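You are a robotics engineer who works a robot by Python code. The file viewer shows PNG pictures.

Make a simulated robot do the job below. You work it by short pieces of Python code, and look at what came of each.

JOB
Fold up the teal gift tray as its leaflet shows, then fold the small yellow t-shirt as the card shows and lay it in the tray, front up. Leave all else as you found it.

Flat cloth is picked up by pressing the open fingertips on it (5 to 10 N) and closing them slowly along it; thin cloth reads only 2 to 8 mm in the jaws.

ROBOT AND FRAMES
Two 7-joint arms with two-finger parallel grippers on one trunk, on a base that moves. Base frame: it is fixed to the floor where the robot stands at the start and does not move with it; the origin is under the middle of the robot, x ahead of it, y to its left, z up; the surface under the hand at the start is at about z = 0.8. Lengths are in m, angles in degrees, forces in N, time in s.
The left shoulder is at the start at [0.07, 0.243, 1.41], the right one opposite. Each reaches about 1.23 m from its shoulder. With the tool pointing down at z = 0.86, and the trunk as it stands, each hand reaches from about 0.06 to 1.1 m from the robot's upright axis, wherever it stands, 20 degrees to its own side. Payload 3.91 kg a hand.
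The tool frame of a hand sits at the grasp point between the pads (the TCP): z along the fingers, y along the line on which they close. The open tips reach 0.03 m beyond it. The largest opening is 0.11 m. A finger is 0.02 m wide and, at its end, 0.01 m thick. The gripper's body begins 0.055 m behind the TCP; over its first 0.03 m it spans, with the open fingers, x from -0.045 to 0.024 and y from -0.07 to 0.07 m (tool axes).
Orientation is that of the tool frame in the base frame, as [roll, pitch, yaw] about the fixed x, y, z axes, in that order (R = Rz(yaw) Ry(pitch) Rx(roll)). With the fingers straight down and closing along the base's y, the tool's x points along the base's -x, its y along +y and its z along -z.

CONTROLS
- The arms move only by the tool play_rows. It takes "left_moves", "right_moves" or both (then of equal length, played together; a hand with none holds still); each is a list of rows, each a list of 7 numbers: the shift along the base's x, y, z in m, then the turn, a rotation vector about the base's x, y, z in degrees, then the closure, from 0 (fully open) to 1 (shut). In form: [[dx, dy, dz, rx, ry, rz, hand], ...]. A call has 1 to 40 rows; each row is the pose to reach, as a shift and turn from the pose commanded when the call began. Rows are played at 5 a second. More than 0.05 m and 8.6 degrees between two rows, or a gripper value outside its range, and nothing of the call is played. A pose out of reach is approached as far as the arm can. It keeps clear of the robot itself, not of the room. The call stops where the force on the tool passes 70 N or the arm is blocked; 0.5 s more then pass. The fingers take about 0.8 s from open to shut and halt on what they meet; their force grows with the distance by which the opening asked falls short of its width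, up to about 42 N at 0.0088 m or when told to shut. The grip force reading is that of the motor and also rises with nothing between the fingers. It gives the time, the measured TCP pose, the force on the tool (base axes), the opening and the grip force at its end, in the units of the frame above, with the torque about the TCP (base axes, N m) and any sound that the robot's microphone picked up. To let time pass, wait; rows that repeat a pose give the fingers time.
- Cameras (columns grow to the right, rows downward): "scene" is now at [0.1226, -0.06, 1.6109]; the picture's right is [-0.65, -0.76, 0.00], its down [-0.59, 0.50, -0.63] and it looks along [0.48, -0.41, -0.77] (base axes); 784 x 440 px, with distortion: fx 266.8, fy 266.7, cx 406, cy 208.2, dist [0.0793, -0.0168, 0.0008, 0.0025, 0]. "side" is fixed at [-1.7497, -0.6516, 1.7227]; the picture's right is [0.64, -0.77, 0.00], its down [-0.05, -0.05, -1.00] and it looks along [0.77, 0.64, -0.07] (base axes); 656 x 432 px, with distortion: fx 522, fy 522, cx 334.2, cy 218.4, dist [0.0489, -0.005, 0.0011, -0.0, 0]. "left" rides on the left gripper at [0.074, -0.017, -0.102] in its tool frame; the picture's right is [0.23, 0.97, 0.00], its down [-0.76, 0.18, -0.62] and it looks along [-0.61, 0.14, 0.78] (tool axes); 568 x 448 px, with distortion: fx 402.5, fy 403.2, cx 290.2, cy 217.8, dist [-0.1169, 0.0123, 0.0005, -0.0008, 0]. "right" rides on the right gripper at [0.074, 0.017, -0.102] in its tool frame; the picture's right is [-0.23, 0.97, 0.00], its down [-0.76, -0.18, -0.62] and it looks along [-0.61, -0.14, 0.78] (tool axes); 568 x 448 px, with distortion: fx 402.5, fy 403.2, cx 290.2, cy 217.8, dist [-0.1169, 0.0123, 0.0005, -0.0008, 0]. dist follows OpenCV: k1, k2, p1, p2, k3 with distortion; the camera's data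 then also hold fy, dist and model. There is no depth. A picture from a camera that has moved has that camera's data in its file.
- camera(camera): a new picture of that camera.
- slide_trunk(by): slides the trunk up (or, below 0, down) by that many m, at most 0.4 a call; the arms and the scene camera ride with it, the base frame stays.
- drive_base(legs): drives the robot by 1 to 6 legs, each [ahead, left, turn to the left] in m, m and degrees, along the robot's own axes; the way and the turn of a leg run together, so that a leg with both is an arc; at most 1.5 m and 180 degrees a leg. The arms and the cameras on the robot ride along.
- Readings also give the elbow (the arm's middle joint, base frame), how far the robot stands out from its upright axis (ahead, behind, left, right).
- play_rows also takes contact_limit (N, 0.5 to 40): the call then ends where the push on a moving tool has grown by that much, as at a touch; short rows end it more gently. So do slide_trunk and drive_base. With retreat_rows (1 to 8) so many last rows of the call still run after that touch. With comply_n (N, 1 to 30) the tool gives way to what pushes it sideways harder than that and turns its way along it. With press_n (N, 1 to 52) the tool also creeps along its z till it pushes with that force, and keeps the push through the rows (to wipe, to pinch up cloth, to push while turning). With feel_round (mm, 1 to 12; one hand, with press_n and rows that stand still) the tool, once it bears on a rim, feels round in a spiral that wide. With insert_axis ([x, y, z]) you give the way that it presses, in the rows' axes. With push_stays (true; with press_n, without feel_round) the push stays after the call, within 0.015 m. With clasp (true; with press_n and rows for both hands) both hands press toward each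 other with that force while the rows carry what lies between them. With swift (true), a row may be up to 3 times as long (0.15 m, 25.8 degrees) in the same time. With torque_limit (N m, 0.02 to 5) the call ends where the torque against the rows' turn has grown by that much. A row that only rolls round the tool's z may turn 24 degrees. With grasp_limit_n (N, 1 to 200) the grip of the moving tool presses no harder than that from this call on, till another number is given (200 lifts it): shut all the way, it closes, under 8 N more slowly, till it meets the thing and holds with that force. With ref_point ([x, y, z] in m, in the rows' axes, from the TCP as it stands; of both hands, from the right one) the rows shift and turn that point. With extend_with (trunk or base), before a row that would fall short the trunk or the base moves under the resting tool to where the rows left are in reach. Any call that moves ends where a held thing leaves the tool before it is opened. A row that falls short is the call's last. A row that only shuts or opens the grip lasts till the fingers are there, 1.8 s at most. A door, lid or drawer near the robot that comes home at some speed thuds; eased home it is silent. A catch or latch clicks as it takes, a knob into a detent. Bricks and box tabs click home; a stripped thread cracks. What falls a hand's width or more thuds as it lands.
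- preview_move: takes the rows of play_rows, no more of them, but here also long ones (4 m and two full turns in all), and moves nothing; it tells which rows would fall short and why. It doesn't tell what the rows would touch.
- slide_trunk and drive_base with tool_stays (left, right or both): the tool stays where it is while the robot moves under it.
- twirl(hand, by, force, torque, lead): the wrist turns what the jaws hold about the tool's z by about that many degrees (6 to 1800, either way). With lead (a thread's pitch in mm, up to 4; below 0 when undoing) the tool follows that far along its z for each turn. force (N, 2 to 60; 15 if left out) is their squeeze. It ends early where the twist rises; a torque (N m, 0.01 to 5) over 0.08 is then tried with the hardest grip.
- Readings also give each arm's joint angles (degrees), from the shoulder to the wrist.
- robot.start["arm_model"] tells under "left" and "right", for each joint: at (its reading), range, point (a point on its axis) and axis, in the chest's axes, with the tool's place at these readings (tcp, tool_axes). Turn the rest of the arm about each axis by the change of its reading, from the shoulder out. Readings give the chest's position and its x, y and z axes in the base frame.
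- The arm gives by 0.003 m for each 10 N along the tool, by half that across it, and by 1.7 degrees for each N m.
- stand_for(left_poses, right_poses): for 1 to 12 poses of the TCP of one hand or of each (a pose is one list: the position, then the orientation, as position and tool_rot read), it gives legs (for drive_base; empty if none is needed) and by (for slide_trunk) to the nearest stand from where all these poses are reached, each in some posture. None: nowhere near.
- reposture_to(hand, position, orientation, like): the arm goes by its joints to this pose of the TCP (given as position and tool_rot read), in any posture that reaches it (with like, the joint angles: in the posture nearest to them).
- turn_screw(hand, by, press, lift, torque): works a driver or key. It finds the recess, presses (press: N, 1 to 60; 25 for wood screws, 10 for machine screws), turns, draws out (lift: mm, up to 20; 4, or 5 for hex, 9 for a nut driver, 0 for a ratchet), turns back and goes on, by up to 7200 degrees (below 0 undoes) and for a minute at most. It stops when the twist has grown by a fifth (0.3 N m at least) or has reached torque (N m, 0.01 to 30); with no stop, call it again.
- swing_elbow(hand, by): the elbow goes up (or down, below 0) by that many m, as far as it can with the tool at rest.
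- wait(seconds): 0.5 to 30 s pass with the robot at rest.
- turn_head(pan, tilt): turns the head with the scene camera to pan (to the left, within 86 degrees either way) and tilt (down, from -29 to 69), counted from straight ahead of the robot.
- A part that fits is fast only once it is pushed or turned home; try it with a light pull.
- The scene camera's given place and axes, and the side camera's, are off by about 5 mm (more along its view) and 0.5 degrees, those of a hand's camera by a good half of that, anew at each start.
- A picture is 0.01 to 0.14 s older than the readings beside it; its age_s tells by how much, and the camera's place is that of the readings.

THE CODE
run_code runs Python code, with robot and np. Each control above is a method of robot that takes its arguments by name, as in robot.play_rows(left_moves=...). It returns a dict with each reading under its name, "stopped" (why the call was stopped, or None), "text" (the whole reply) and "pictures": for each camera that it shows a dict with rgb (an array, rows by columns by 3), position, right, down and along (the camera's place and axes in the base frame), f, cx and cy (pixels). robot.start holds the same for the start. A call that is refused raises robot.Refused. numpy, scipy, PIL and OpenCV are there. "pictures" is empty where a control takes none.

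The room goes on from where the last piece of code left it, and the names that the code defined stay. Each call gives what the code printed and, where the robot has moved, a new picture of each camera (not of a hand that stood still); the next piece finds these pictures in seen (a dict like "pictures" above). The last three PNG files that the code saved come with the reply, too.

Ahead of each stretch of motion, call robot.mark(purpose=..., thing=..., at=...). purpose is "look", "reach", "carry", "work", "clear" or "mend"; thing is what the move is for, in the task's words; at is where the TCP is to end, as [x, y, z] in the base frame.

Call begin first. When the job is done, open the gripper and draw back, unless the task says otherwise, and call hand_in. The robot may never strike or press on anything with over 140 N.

Request:
begin()

```text
The code runs in /workdir/runs/start0.
clock: 0.0
left_position: [0.9126, -0.0447, 1.0394]
left_tool_rot: [179.9, -0.1, 179.9]
left_wrist_force: [0.0, 0.0, 0.0]
left_wrist_torque: [0.0, 0.0, 0.0]
left_width: 0.1101
left_grip_force: 0.0
left_joint angles: [45.7, -7.8, -21.5, 69.7, 11.1, -114.3, 25.2]
left_elbow: [0.476, 0.155, 1.062]
right_position: [0.4322, -0.6005, 0.9618]
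right_tool_rot: [179.9, -0.1, -180.0]
right_wrist_force: [0.0, 0.0, 0.0]
right_wrist_torque: [0.0, 0.0, 0.0]
right_width: 0.1101
right_grip_force: 0.0
right_joint angles: [5.4, 100.3, -46.1, 123.5, 74.1, -50.6, 34.6]
right_elbow: [0.089, -0.779, 1.482]
trunk travel left (down, up): [-0.855, 0.085]
robot x, y, heading: [0.0032, -0.0026, -0.0]
stands out: [0.98, 0.27, 0.31, 0.87]
chest position: [0.0109, -0.0077, 1.4091]
chest axes: [[1.0, 0.0, -0.0077], [0.0, 1.0, 0.0054], [0.0077, -0.0054, 1.0]]
head pan, tilt: [-40.4, 50.2]
at 0 s; pictures: scene, right, left, side
```

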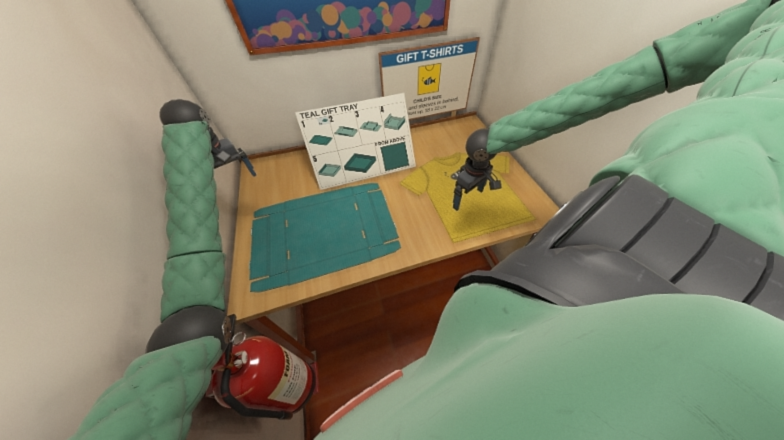

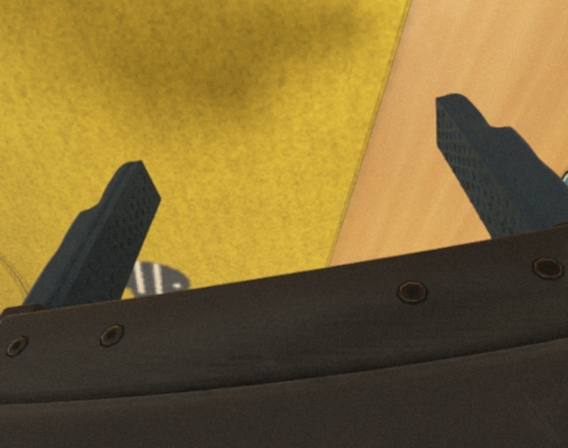

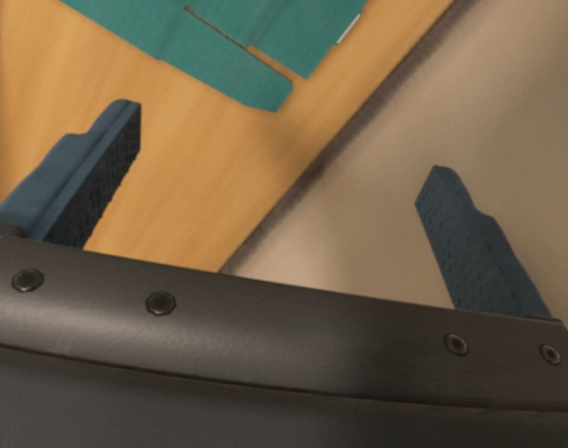

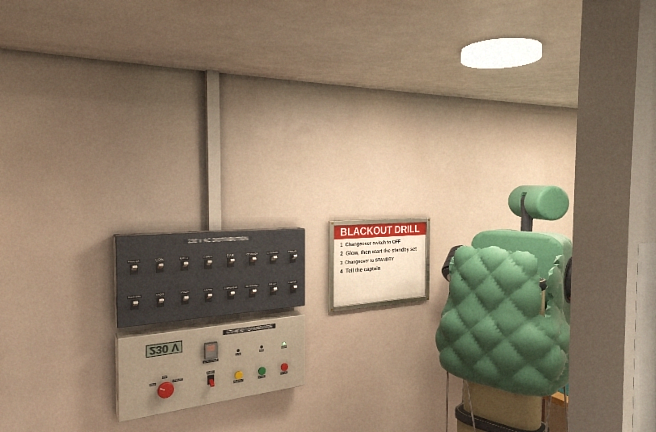

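```python
from PIL import Image
import cv2, os
print(os.getcwd())
st=robot.start
print(st.keys())
P=st['pictures']
for k,v in P.items():
    print(k,{a:(b if a!='rgb' else b.shape) for a,b in v.items()})
im=P['scene']['rgb']
def crop(im,x0,y0,x1,y1,s,name):
    c=cv2.resize(im[y0:y1,x0:x1],None,fx=s,fy=s,interpolation=cv2.INTER_CUBIC)
    Image.fromarray(c).save(name)
crop(im,280,80,430,200,7,'a.png')
crop(im,370,30,490,130,8,'b.png')
crop(im,220,130,570,330,4,'c.png')
print(st['arm_model'])
```

```text
/workdir/runs/start0
dict_keys(['stopped', 'text', 'clock', 'left_position', 'left_tool_rot', 'left_wrist_force', 'left_wrist_torque', 'left_width', 'left_grip_force', 'left_joint angles', 'left_elbow', 'right_position', 'right_tool_rot', 'right_wrist_force', 'right_wrist_torque', 'right_width', 'right_grip_force', 'right_joint angles', 'right_elbow', 'trunk travel left (down, up)', 'robot x, y, heading', 'stands out', 'chest position', 'chest axes', 'head pan, tilt', 'pictures', 'arm_model'])
scene {'position': array([ 0.1226, -0.06  ,  1.6109]), 'right': array([-0.6481, -0.7615,  0.0009]), 'down': array([-0.5902,  0.5016, -0.6325]), 'along': array([ 0.4812, -0.4104, -0.7746]), 'f': 266.8, 'cx': 406.0, 'cy': 208.2, 'fy': 266.7, 'dist': array([ 0.0793, -0.0168,  0.0008,  0.0025,  0.    ]), 'model': 'radial', 'age_s': 0.023, 'rgb': (440, 784, 3)}
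right {'position': array([ 0.3589, -0.5829,  1.064 ]), 'right': array([0.2268, 0.974 , 0.0017]), 'down': array([ 0.7621, -0.1787,  0.6223]), 'along': array([ 0.6064, -0.1398, -0.7828]), 'f': 402.5, 'cx': 290.2, 'cy': 217.8, 'fy': 403.2, 'dist': array([-0.1169,  0.0123,  0.0005, -0.0008,  0.    ]), 'model': 'radial', 'age_s': 0.023, 'rgb': (448, 568, 3)}
left {'position': array([ 0.8404, -0.0617,  1.1417]), 'right': array([-0.2267,  0.974 ,  0.0015]), 'down': array([0.7627, 0.1766, 0.6222]), 'along': array([ 0.6057,  0.1421, -0.7829]), 'f': 402.5, 'cx': 290.2, 'cy': 217.8, 'fy': 403.2, 'dist': array([-0.1169,  0.0123,  0.0005, -0.0008,  0.    ]), 'model': 'radial', 'age_s': 0.02, 'rgb': (448, 568, 3)}
side {'position': array([-1.7497, -0.6516,  1.7227]), 'right': array([ 0.6394, -0.7689,  0.    ]), 'down': array([-0.0543, -0.0451, -0.9975]), 'along': array([ 0.767 ,  0.6378, -0.0706]), 'f': 522.0, 'cx': 334.2, 'cy': 218.4, 'fy': 522.0, 'dist': array([ 0.0489, -0.005 ,  0.0011, -0.    ,  0.    ]), 'model': 'radial', 'age_s': 0.027, 'rgb': (432, 656, 3)}
{'left': {'at': [45.73, -7.84, -21.47, 69.68, 11.1, -114.3, 25.21], 'range': [[-66.0, 170.0], [-23.0, 147.0], [-147.0, 147.0], [2.0, 144.0], [-164.0, 164.0], [-115.0, 115.0], [-172.0, 172.0]], 'point': [[0.0591, 0.1635, 0.0003], [0.0591, 0.2502, -0.0001], [0.1751, 0.2274, -0.1113], [0.4682, 0.161, -0.3444], [0.616, 0.0992, -0.3094], [0.894, -0.0315, -0.1648], [0.8947, -0.032, -0.2198]], 'axis': [[0.0, -1.0, 0.0054], [0.6924, 0.0039, 0.7215], [-0.7147, 0.1402, 0.6852], [-0.3451, -0.9228, -0.1711], [-0.8187, 0.3851, -0.426], [-0.427, -0.9042, 0.0032], [-0.013, 0.0096, 0.9999]], 'slides': [False, False, False, False, False, False, False], 'tcp': [0.8964, -0.0333, -0.3547], 'tool_axes': [[-0.9999, 0.0011, -0.013], [0.0012, 1.0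, -0.0096], [0.013, -0.0096, -0.9999]]}, 'right': {'at': [5.38, 100.29, -46.09, 123.54, 74.15, -50.61, 34.59], 'range': [[-66.0, 170.0], [-23.0, 147.0], [-147.0, 147.0], [2.0, 144.0], [-164.0, 164.0], [-115.0, 115.0], [-172.0, 172.0]], 'point': [[0.0591, -0.1482, 0.002], [0.0591, -0.2348, 0.0025], [0.0562, -0.3943, 0.0322], [0.0776, -0.7713, 0.078], [0.1957, -0.7353, -0.03], [0.4146, -0.5883, -0.2437], [0.4154, -0.5888, -0.2987]], 'axis': [[0.0, -1.0, 0.0054], [-0.9949, -0.0005, -0.1013], [-0.0181, -0.9829, 0.1831], [0.6476, 0.128, 0.7512], [0.645, 0.433, -0.6297], [0.5673, -0.8234, 0.0149], [0.0136, -0.0088, -0.9999]], 'slides': [False, False, False, False, False, False, False], 'tcp': [0.4172, -0.5899, -0.4337], 'tool_axes': [[-0.9999, 0.0003, -0.0136], [0.0004, 1.0, -0.0087], [0.0136, -0.0088, -0.9999]]}}
at 0 s; pictures: a.png, b.png, c.png
```

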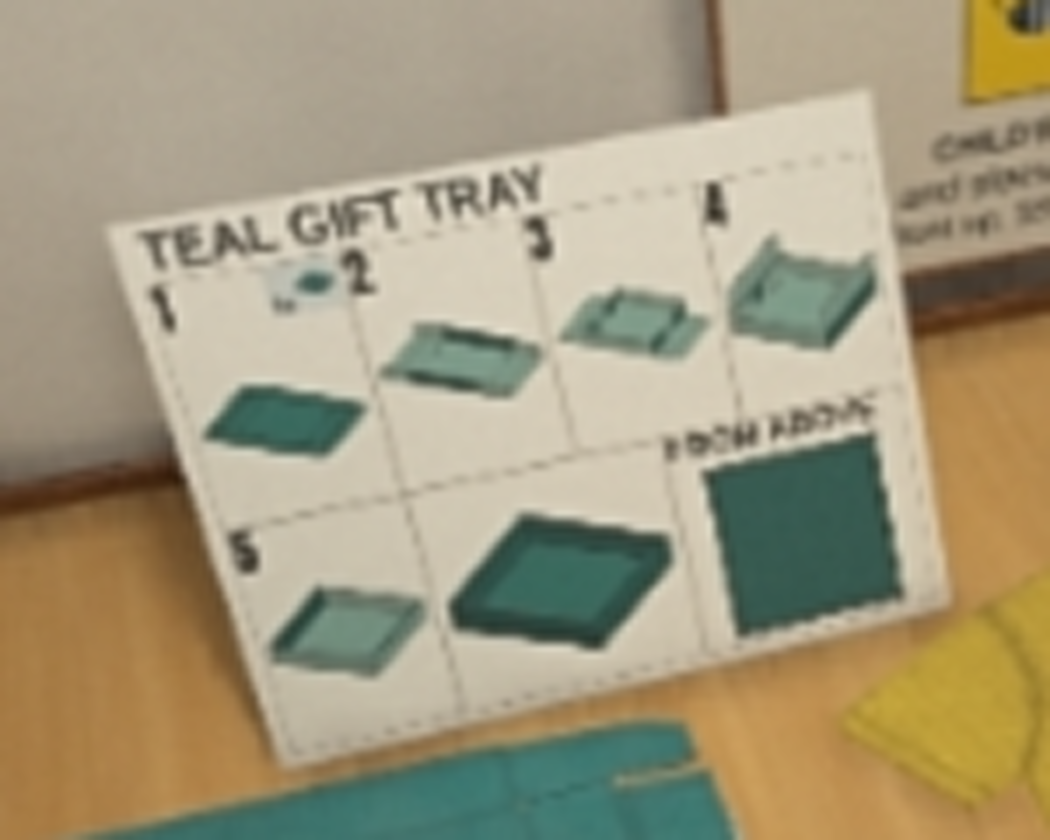

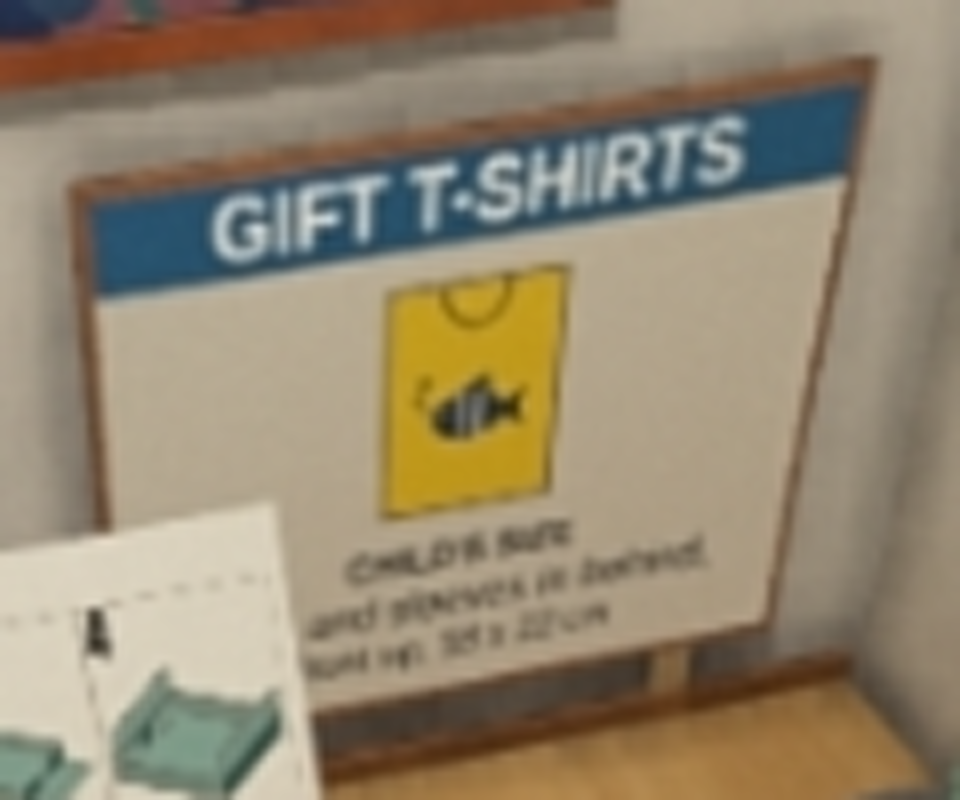

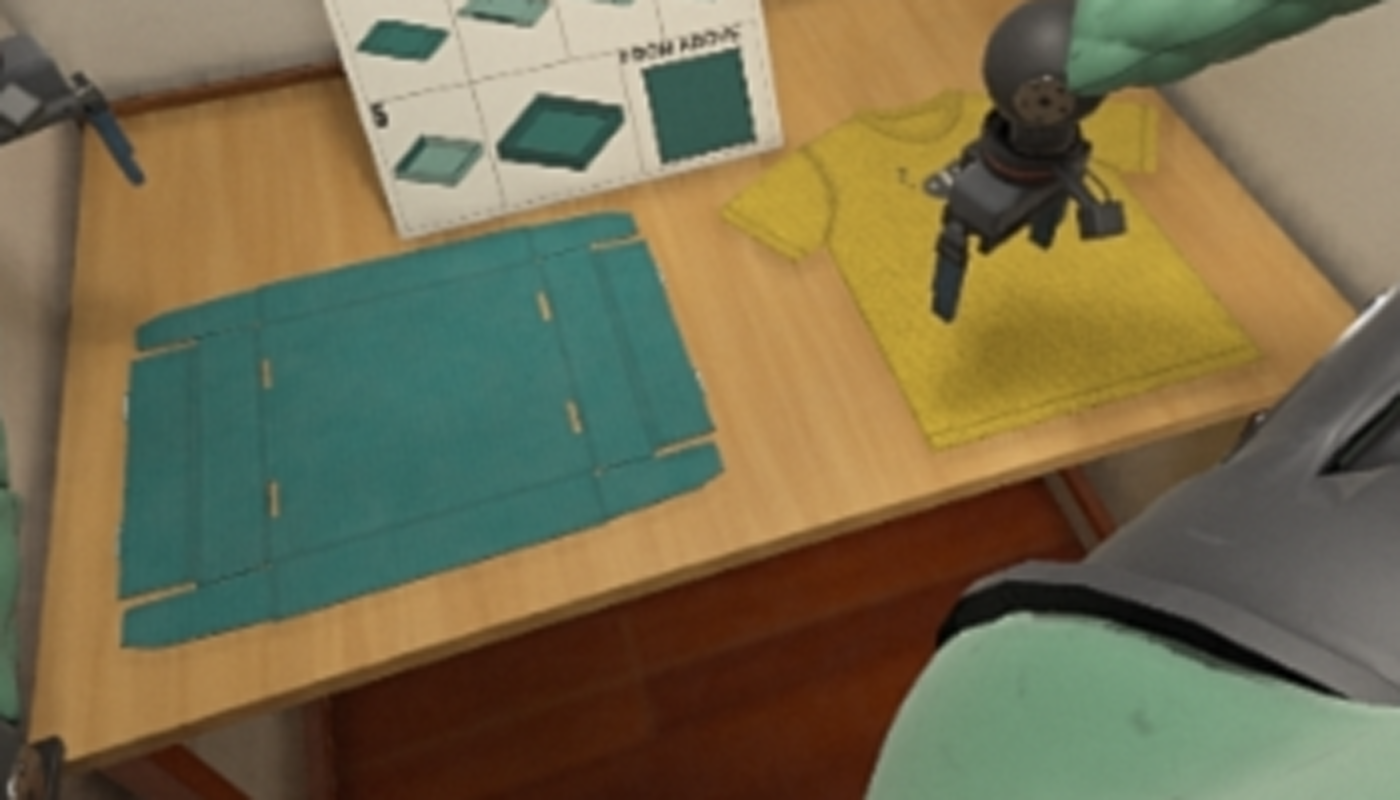

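```python
from scipy.spatial.transform import Rotation as Rot
def Kof(p): return np.array([[p['f'],0,p['cx']],[0,p.get('fy',p['f']),p['cy']],[0,0,1.]])
def Rof(p):
    M=np.array([p['right'],p['down'],p['along']],float)
    U,S,Vt=np.linalg.svd(M); return U@Vt
def proj(p,X):
    X=np.asarray(X,float).reshape(-1,3)
    c=(X-np.array(p['position']))@Rof(p).T
    x=c[:,0]/c[:,2]; y=c[:,1]/c[:,2]
    k1,k2,p1,p2,k3=p['dist']
    r2=x*x+y*y; d=1+k1*r2+k2*r2**2+k3*r2**3
    xd=x*d+2*p1*x*y+p2*(r2+2*x*x); yd=y*d+p1*(r2+2*y*y)+2*p2*x*y
    uv=np.stack([p['f']*xd+p['cx'],p['fy']*yd+p['cy']],1)
    uv[(c[:,2]<=0.005)|(r2>3.5)]=-1e4
    return uv
def ray(p,uv):
    uv=np.asarray(uv,float).reshape(-1,1,2)
    n=cv2.undistortPointsIter(uv,Kof(p),np.array(p['dist']),None,None,(3,100,1e-9)).reshape(-1,2)
    d=np.c_[n,np.ones(len(n))]@Rof(p)
    return d/np.linalg.norm(d,axis=1,keepdims=True)
def onz(p,uv,z=0.8):
    d=ray(p,uv); o=np.array(p['position'])
    return o+d*((z-o[2])/d[:,2])[:,None]
def planeview(p,O,U,V,u0,u1,v0,v1,res,img=None):
    us=np.arange(u0,u1,res); vs=np.arange(v1,v0,-res)
    uu,vv=np.meshgrid(us,vs)
    X=np.array(O)+uu[...,None]*np.array(U)+vv[...,None]*np.array(V)
    uv=proj(p,X.reshape(-1,3)).reshape(len(vs),len(us),2).astype(np.float32)
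    return cv2.remap(p['rgb'] if img is None else img,uv[...,0],uv[...,1],cv2.INTER_CUBIC)
def avgpic(name,n=8):
    ps=[robot.camera(camera=name)['pictures'][name] for i in range(n)]
    p=dict(ps[-1]); p['rgb']=np.mean([q['rgb'].astype(float) for q in ps],0).round().astype(np.uint8); return p
S0=avgpic('scene',12)
L0=avgpic('left',4);R0=avgpic('right',4)
tv=planeview(S0,[0,0,0.8],[0,-1,0],[1,0,0],-0.4,1.3,-0.1,1.3,0.00125)
Image.fromarray(tv).save('a.png')
crop(S0['rgb'],280,80,430,200,7,'b.png')
crop(S0['rgb'],370,30,490,130,8,'c.png')
print(onz(S0,[[228,320],[241,159],[478,113],[560,210],[251,292],[400,246],[378,183],[254,212]]))
```

```text
[[ 0.64252817  0.16246554  0.8       ]
 [ 1.32339882 -0.11010685  0.8       ]
 [ 0.88193827 -1.2189471   0.8       ]
 [ 0.2407894  -0.93023741  0.8       ]
 [ 0.68203444  0.08578423  0.8       ]
 [ 0.50952063 -0.36250225  0.8       ]
 [ 0.80870955 -0.48862588  0.8       ]
 [ 0.98702543 -0.03701418  0.8       ]]
at 0 s; pictures: a.png, b.png, c.png
```

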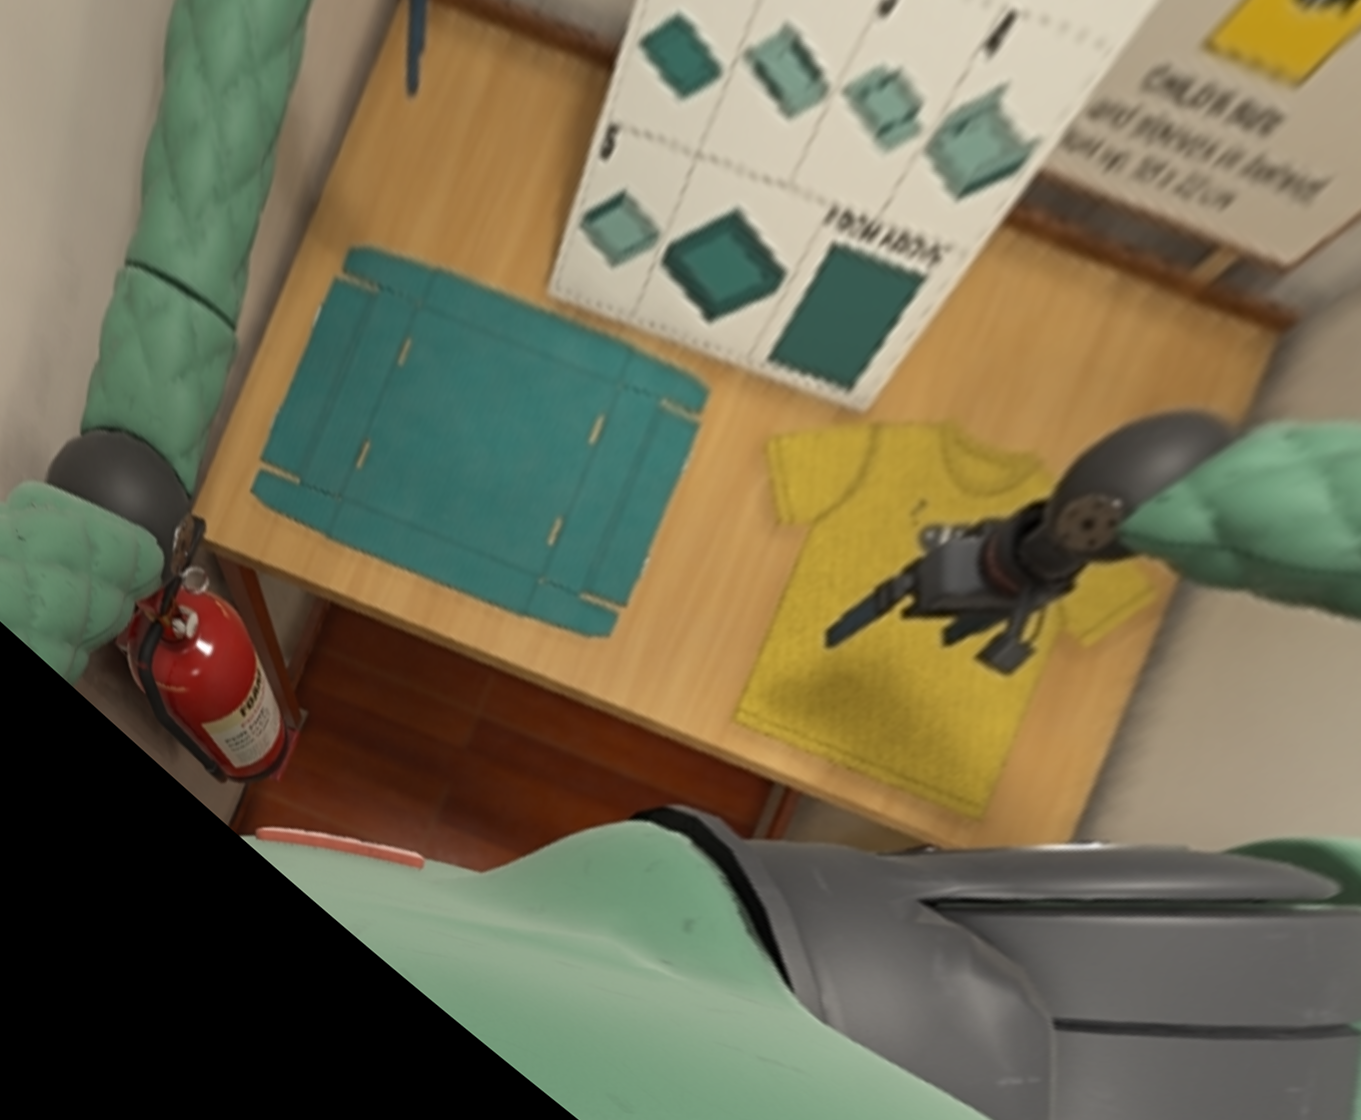

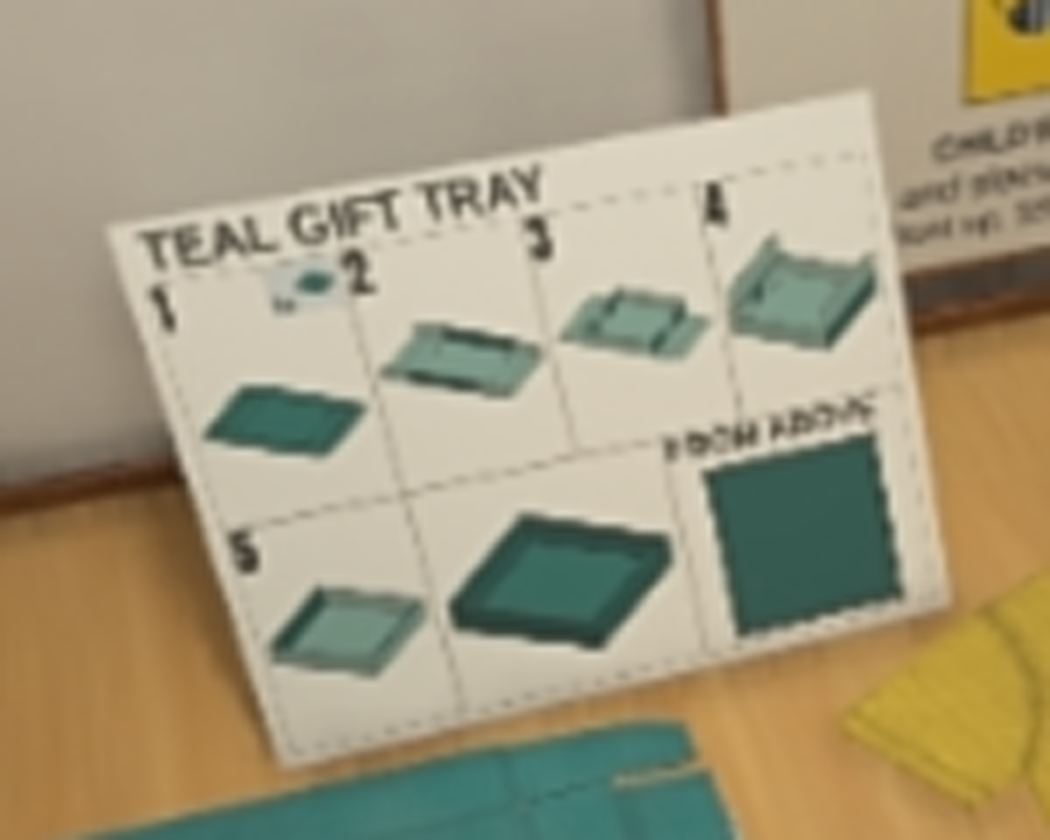

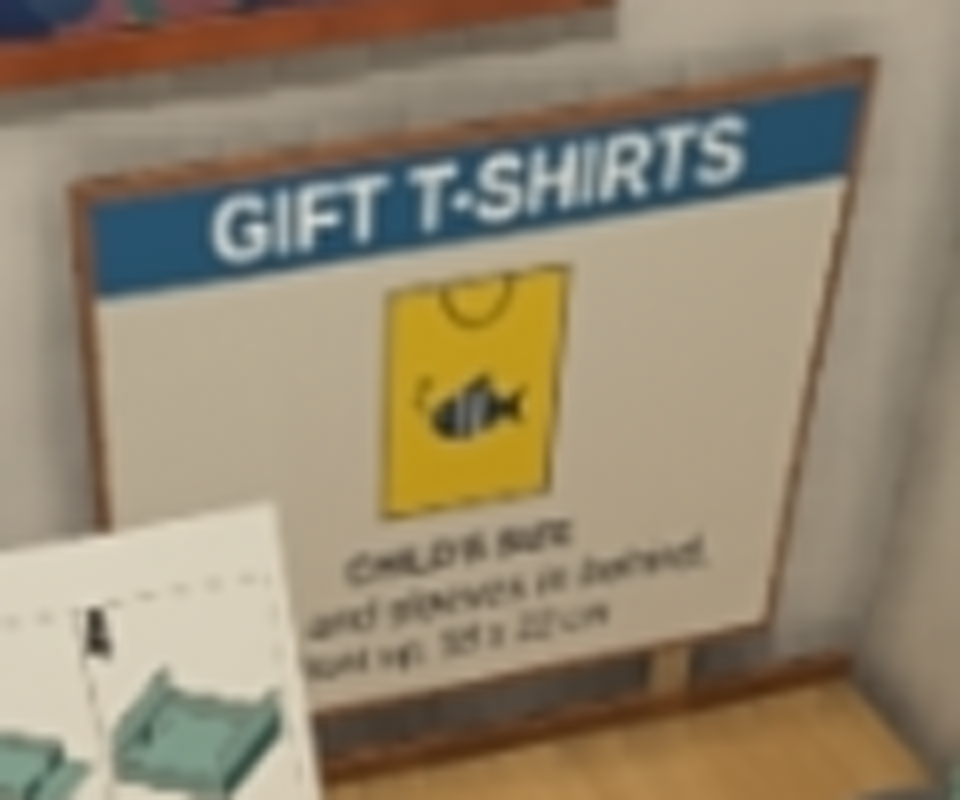

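```python
TH=np.radians(-21.6)
Vv=np.array([np.cos(TH),np.sin(TH),0]); Uu=np.array([np.sin(TH),-np.cos(TH),0]); Zz=np.array([0,0,1.])
O=np.array([0.6425,0.1625,0.0])
TM=np.stack([Uu,Vv,Zz],1)
def W(u,v=None,z=None):
    a=np.array([u,v,z],float) if v is not None else np.asarray(u,float)
    return O+a@TM.T
def T(X): return (np.asarray(X,float)-O)@TM
def top(p,u0,u1,v0,v1,res=0.001,z=0.8,grid=0.05,name=None):
    im=planeview(p,O+[0,0,z],Uu,Vv,u0,u1,v0,v1,res).copy()
    if grid:
        for u in np.arange(np.ceil(u0/grid-1e-6)*grid,u1,grid):
            x=int(round((u-u0)/res)); cv2.line(im,(x,0),(x,8),(255,255,255),1); cv2.putText(im,'%.2f'%u,(x-14,20),0,0.38,(255,255,255),1)
            for v in np.arange(np.ceil(v0/grid-1e-6)*grid,v1,grid):
                y=int(round((v1-v)/res)); cv2.drawMarker(im,(x,y),(255,0,0),cv2.MARKER_CROSS,5,1)
        for v in np.arange(np.ceil(v0/grid-1e-6)*grid,v1,grid):
            y=int(round((v1-v)/res)); cv2.putText(im,'%.2f'%v,(0,y+4),0,0.38,(255,255,255),1)
    if name: Image.fromarray(im).save(name)
    return im
top(S0,-0.1,1.3,-0.1,0.8,0.001,name='a.png')
top(L0,-0.1,0.3,0.2,0.6,0.0004,name='b.png')
crop(L0['rgb'],40,0,400,150,4,'c.png')
for k in ['left_position','left_elbow','right_position','right_elbow','chest position']: print(k,T(st[k]).round(3))
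```

```text
left_position [0.093 0.327 1.039]
left_elbow [ 0.068 -0.152  1.062]
right_position [0.787 0.085 0.962]
right_elbow [ 1.079 -0.168  1.482]
chest position [ 0.391 -0.525  1.409]
at 0 s; pictures: a.png, b.png, c.png
```

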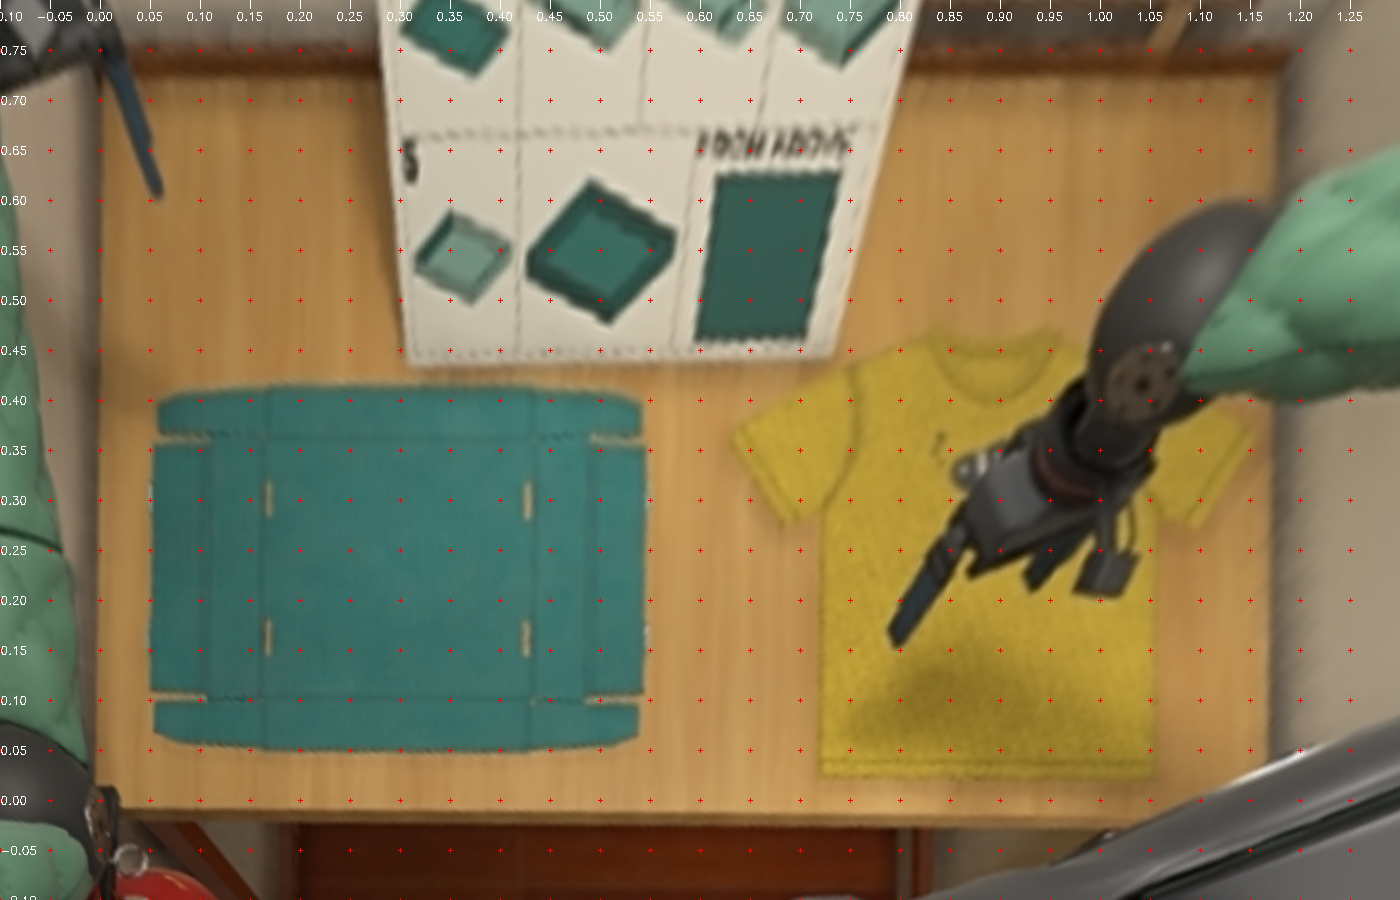

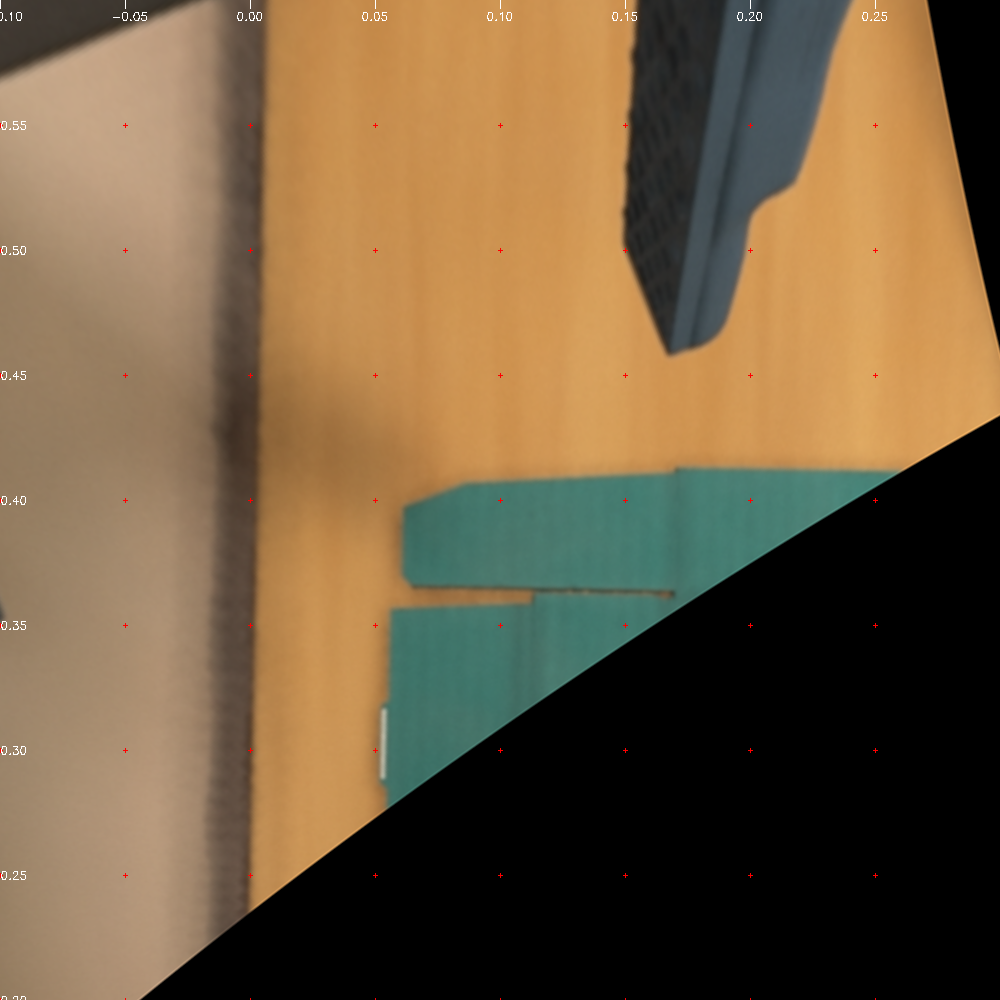

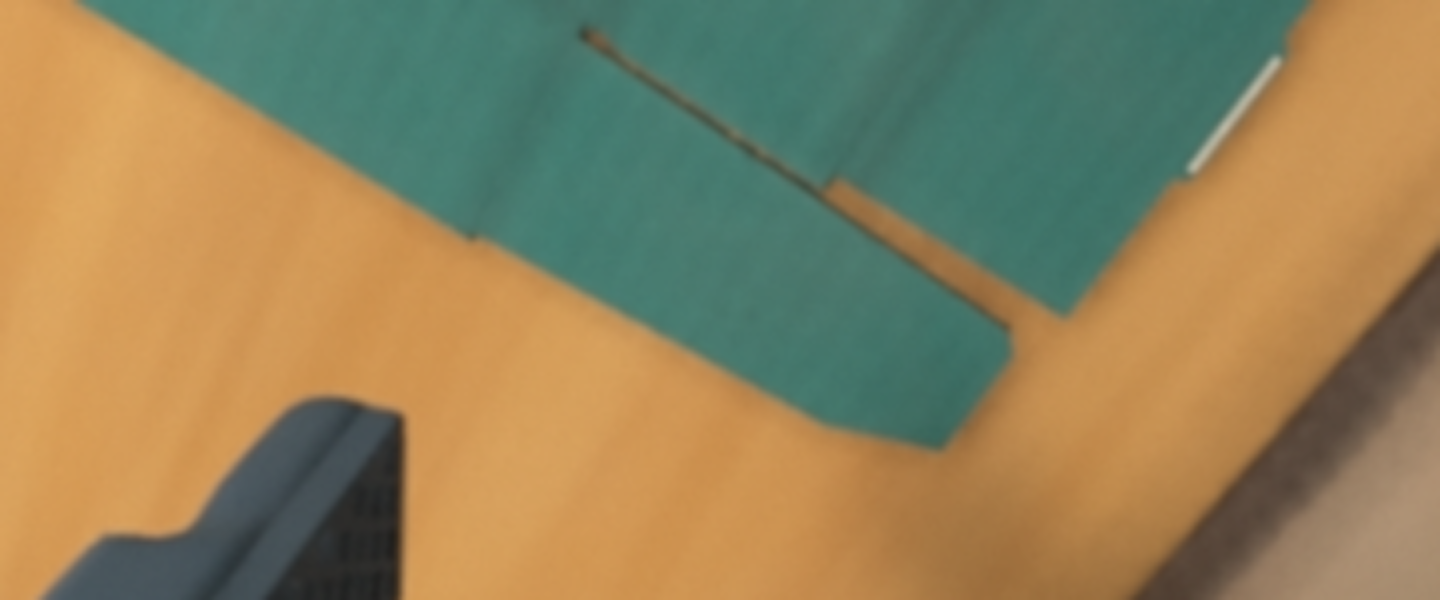

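```python
AM=st['arm_model']
def fk_chest(h,q,full=False):
    m=AM[h]; R=np.eye(3); t=np.zeros(3); pts=[]; axs=[]
    for i in range(7):
        a=np.array(m['axis'][i]); a=a/np.linalg.norm(a); p=np.array(m['point'][i])
        pts.append(R@p+t); axs.append(R@a)
        Ri=Rot.from_rotvec(a*np.radians(q[i]-m['at'][i])).as_matrix()
        t=R@(p-Ri@p)+t; R=R@Ri
    tcp=R@np.array(m['tcp'])+t; Rt=R@np.array(m['tool_axes']).T
    return (tcp,Rt,np.array(pts),np.array(axs))
def chest(r): 
    A=np.array(r['chest axes']).T; U,S,Vt=np.linalg.svd(A); return np.array(r['chest position']),U@Vt
def fk(h,q,ch):
    c,A=ch; tcp,Rt,pts,axs=fk_chest(h,q)
    return c+A@tcp, A@Rt, c+pts@A.T, axs@A.T
for h in ['left','right']:
    p,Rt,pts,axs=fk(h,st[h+'_joint angles'],chest(st))
    print(h,p.round(4),st[h+'_position'],pts[3].round(3),st[h+'_elbow']); print(T(pts).round(3))
    p,Rt,pts,axs=fk_chest(h,[0]*7); print(p.round(3));print(pts.round(3));print(axs.round(2))
# leaflet geometry
def onplane(p,uv,P0,n):
    d=ray(p,uv); o=np.array(p['position']); return o+d*(((np.array(P0)-o)@n)/(d@n))[:,None]
print(T(onz(S0,[[320,190],[415.7,167]])))
print(T(onplane(S0,[[295.3,111.6]],W(0.308,0,0),Uu)),T(onplane(S0,[[404.3,92.9]],W(0.733,0,0),Uu)))
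print(T(onplane(S0,[[379,53],[479.5,37],[466,108]],W(0,0.74,0),Vv)))
print(T(onplane(S0,[[226,318],[235,345],[210,400],[315,385]],W(0.06,0,0),Uu)))
r=robot.preview_move(right_moves=[[0.1,0.3,0,0,0,0,0]]); print(r)
```

```text
left [ 0.9044 -0.0387  1.0469] [0.9126, -0.0447, 1.0394] [0.476 0.156 1.062] [0.476, 0.155, 1.062]
[[ 0.217 -0.53   1.41 ]
 [ 0.136 -0.562  1.41 ]
 [ 0.115 -0.447  1.298]
 [ 0.068 -0.152  1.062]
 [ 0.071  0.009  1.095]
 [ 0.09   0.316  1.237]
 [ 0.09   0.317  1.182]]
[ 0.069  0.243 -1.23 ]
[[ 0.059  0.164  0.   ]
 [ 0.059  0.25  -0.   ]
 [ 0.06   0.249 -0.162]
 [ 0.1    0.247 -0.541]
 [ 0.065  0.246 -0.701]
 [ 0.067  0.244 -1.04 ]
 [ 0.068  0.244 -1.095]]
[[ 0.   -1.    0.01]
 [ 1.    0.    0.01]
 [-0.01  0.01  1.  ]
 [ 0.   -1.    0.01]
 [-0.01  0.01  1.  ]
 [ 0.   -1.    0.01]
 [-0.01  0.01  1.  ]]
right [ 0.425  -0.5958  0.9691] [0.4322, -0.6005, 0.9618] [ 0.089 -0.779  1.482] [0.089, -0.779, 1.482]
[[ 0.507 -0.415  1.41 ]
 [ 0.587 -0.383  1.41 ]
 [ 0.737 -0.327  1.439]
 [ 1.079 -0.168  1.482]
 [ 1.002 -0.072  1.374]
 [ 0.785  0.075  1.159]
 [ 0.785  0.076  1.104]]
[ 0.068 -0.241 -1.227]
[[ 0.059 -0.148  0.002]
 [ 0.059 -0.235  0.002]
 [ 0.06  -0.236 -0.16 ]
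 [ 0.1   -0.238 -0.538]
 [ 0.064 -0.239 -0.698]
 [ 0.067 -0.24  -1.037]
 [ 0.067 -0.241 -1.092]]
[[ 0.   -1.    0.01]
 [-1.    0.   -0.01]
 [ 0.01 -0.01 -1.  ]
 [-0.   -1.    0.01]
 [ 0.01 -0.01 -1.  ]
 [-0.   -1.    0.01]
 [ 0.01 -0.01 -1.  ]]
[[0.30740261 0.43118717 0.8       ]
 [0.73024958 0.43686572 0.8       ]]
[[0.308      0.55996483 1.07715993]] [[0.733      0.6032636  1.05602106]]
[[0.67254051 0.74       1.15909915]
 [1.11777085 0.74       1.16189828]
 [1.12140275 0.74       0.83917942]]
[[ 0.06       -0.05866774  0.93183165]
 [ 0.06       -0.1078667   0.8797001 ]
 [ 0.06       -0.22547355  0.958205  ]
 [ 0.06       -0.10329363  0.1206604 ]]
{'stopped': None, 'text': 'every row is in reach', 'every row is in reach': '', 'pictures': {}}
at 0 s; pictures: scene, side
```

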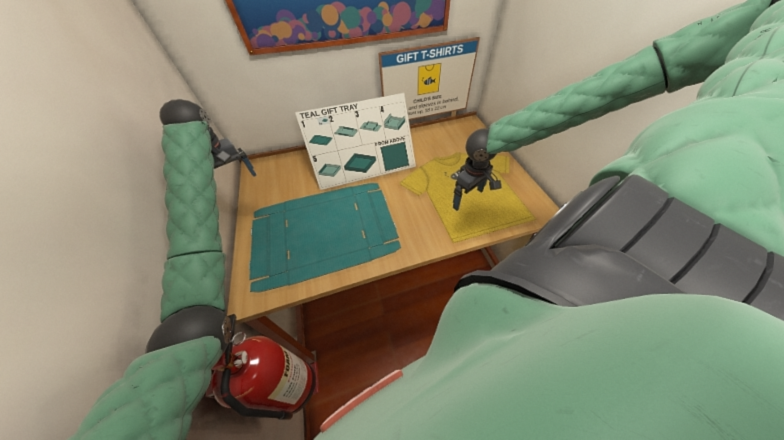

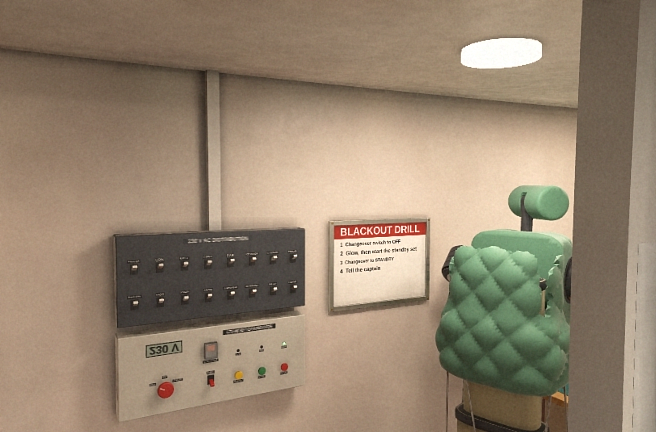

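```python
from scipy.optimize import least_squares
from scipy.spatial.transform import Slerp
np.set_printoptions(suppress=True,precision=4,linewidth=160)
def rpy2R(a): return Rot.from_euler('xyz',a,degrees=True).as_matrix()
def R2rpy(R): return Rot.from_matrix(R).as_euler('xyz',degrees=True)
def rv(ax,deg): ax=np.array(ax,float); return Rot.from_rotvec(ax/np.linalg.norm(ax)*np.radians(deg)).as_matrix()
# tool orientation in TABLE frame. RD: fingers down, closing along u, camera on the near (-v) side
RD=np.array([[0,-1,0],[-1,0,0],[0,0,-1]],float)
def ori(yaw=0,tu=0,tv=0):
    # yaw about z, then tu: fingertips lean toward +u, tv: fingertips lean toward +v
    return rv([1,0,0],tv)@rv([0,1,0],-tu)@rv([0,0,1],yaw)@RD
print(R2rpy(TM@ori()))
def ik(h,pT,RT,ch,q0,elbow_pref=None,w=0.02):
    pW=W(pT); RW=TM@RT; rg=np.array(AM[h]['range'])
    def f(q):
        p,R,pts,_=fk(h,q,ch)
        e=[(p-pW)*100,Rot.from_matrix(R@RW.T).as_rotvec()*30,(q-q0)*w*0.01]
        if elbow_pref is not None: e.append((T(pts[3])-elbow_pref)*0.5)
        return np.concatenate(e)
    s=least_squares(f,np.clip(q0,rg[:,0]+1.1,rg[:,1]-1.1),bounds=(rg[:,0]+1,rg[:,1]-1))
    p,R,pts,_=fk(h,s.x,ch)
    return s.x,np.linalg.norm(p-pW),np.degrees(np.linalg.norm(Rot.from_matrix(R@RW.T).as_rotvec())),T(pts[3])
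ch0=chest(st)
qr=np.array(st['right_joint angles'])
q,e,er,el=ik('right',[0.46,0.12,0.97],ori(0),ch0,np.array([20,20,-20,100,15,-95,0.]),np.array([0.85,-0.2,1.05]))
print(q.round(1),e,er,el)
for s in np.linspace(0,1,11):
    p,R,pts,_=fk('right',qr+(q-qr)*s,ch0); print(T(p).round(3),T(pts[3]).round(3),T(pts[5]).round(3))
qR1=q
```

```text
[180.    0.  158.4]
[  12.2   39.9  -21.3  121.2   45.2 -111.3   59.4] 1.0322582718316982e-06 0.00012097300924688971 [ 0.8552 -0.1445  1.0035]
[0.785 0.077 0.969] [ 1.079 -0.168  1.482] [0.785 0.075 1.159]
[0.748 0.083 0.954] [ 1.081 -0.161  1.427] [0.749 0.083 1.144]
[0.711 0.089 0.942] [ 1.077 -0.154  1.372] [0.712 0.09  1.132]
[0.674 0.095 0.935] [ 1.067 -0.149  1.318] [0.675 0.096 1.125]
[0.639 0.102 0.932] [ 1.052 -0.144  1.265] [0.64  0.101 1.122]
[0.604 0.108 0.932] [ 1.031 -0.141  1.214] [0.605 0.105 1.122]
[0.571 0.113 0.935] [ 1.005 -0.139  1.165] [0.572 0.109 1.125]
[0.54  0.117 0.941] [ 0.974 -0.138  1.119] [0.541 0.113 1.131]
[0.512 0.12  0.949] [ 0.938 -0.139  1.077] [0.512 0.116 1.139]
[0.485 0.121 0.959] [ 0.899 -0.141  1.038] [0.485 0.118 1.149]
[0.46 0.12 0.97] [ 0.855 -0.144  1.004] [0.46 0.12 1.16]
at 0 s; pictures: none, as the robot has not moved
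```

```python
def chest_at(u,v,z=1.4091):
    return W(u,v,z)+Vv*0.0077, np.stack([Vv,-Uu,Zz],1)
ch1=chest_at(0.53,-0.50)
q,e,er,el=ik('right',[0.68,0.15,0.93],ori(0),ch1,np.array([20,20,-20,100,15,-95,0.]),np.array([1.0,-0.22,1.03]))
print(q.round(1),e,er,el)
for s in np.linspace(0,1,11):
    p,R,pts,_=fk('right',qr+(q-qr)*s,ch0); print(T(p).round(3),T(pts[3]).round(3),T(pts[5]).round(3))
qR1=q; pR1=p; print(pR1,R2rpy(R))
p,R,pts,_=fk('left',st['left_joint angles'],ch1); print(T(p),T(pts))
```

```text
[  25.6   30.1  -40.1  110.1   41.5 -107.8   47.1] 1.176579635538602e-07 1.677711896213448e-05 [ 1.0178 -0.1974  0.9942]
[0.785 0.077 0.969] [ 1.079 -0.168  1.482] [0.785 0.075 1.159]
[0.751 0.085 0.942] [ 1.081 -0.16   1.418] [0.752 0.085 1.132]
[0.712 0.093 0.919] [ 1.074 -0.152  1.354] [0.714 0.095 1.109]
[0.668 0.102 0.9  ] [ 1.058 -0.142  1.291] [0.672 0.105 1.09 ]
[0.621 0.11  0.886] [ 1.033 -0.131  1.232] [0.625 0.113 1.076]
[0.571 0.118 0.878] [ 1.    -0.12   1.176] [0.575 0.121 1.068]
[0.518 0.124 0.875] [ 0.959 -0.109  1.126] [0.521 0.126 1.065]
[0.463 0.128 0.878] [ 0.911 -0.098  1.081] [0.466 0.13  1.068]
[0.406 0.13  0.887] [ 0.857 -0.089  1.043] [0.409 0.132 1.077]
[0.349 0.128 0.903] [ 0.798 -0.081  1.012] [0.351 0.13  1.093]
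[0.293 0.123 0.924] [ 0.735 -0.075  0.989] [0.293 0.125 1.114]
[ 0.6495 -0.1551  0.9243] [ 179.6906   -0.4412 -179.9988]
[0.5629 0.404  1.0539] [[ 0.3665 -0.4332  1.4094]
 [ 0.2798 -0.4332  1.409 ]
 [ 0.3025 -0.3172  1.2977]
 [ 0.3686 -0.0242  1.0644]
 [ 0.4305  0.1236  1.0994]
 [ 0.5612  0.4016  1.2438]
 [ 0.5617  0.4023  1.1888]]
at 0 s; pictures: none, as the robot has not moved
```

```python
def show(r):
    print('stopped:',r['stopped'],'| t',r.get('clock'))
    for h in ['left','right']:
        if h+'_position' in r:
            R=TM.T@rpy2R(r[h+'_tool_rot'])
            print(h,'T',T(r[h+'_position']).round(4),'z',R[:,2].round(2),'y',R[:,1].round(2),'F',(np.array(r[h+'_wrist_force'])@TM).round(1),'M',(np.array(r[h+'_wrist_torque'])@TM).round(2),'w',r[h+'_width'],'g',r[h+'_grip_force'],'el',T(r[h+'_elbow']).round(2),'q',np.round(r[h+'_joint angles']).astype(int))
    known=('clock','left_','right_','trunk travel','robot x','stands out','chest','head pan')
    for l in r['text'].split('\n'):
        if l.strip() and not l.startswith(known): print('  >',l)
robot.mark(purpose='reach',thing='teal gift tray',at=[0.655,-0.155,0.945])
r=robot.reposture_to(hand='right',position=[0.655,-0.155,0.945],orientation=[180,0,180],like=list(map(float,qR1)))
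show(r); last=r
R1=avgpic('right',4)
top(R1,0.1,0.5,-0.05,0.25,0.0003,name='a.png')
```

```text
stopped: None | t 5.5
left T [0.093  0.3271 1.0396] z [-0. -0. -1.] y [-0.93 -0.37  0.  ] F [0.  0.  0.2] M [-0.02 -0.01  0.  ] w 0.1101 g 0.1 el [ 0.07 -0.15  1.06] q [  46   -8  -22   70   11 -115   25]
right T [0.2905 0.1283 0.9452] z [ 0.  0. -1.] y [-0.93 -0.37 -0.  ] F [-0.1  0.1 -0.2] M [-0.   -0.02  0.  ] w 0.1101 g 0.1 el [ 0.75 -0.05  1.02] q [  30   33  -44  113   45 -107   52]
at 6 s; pictures: scene, right, side, a.png
```

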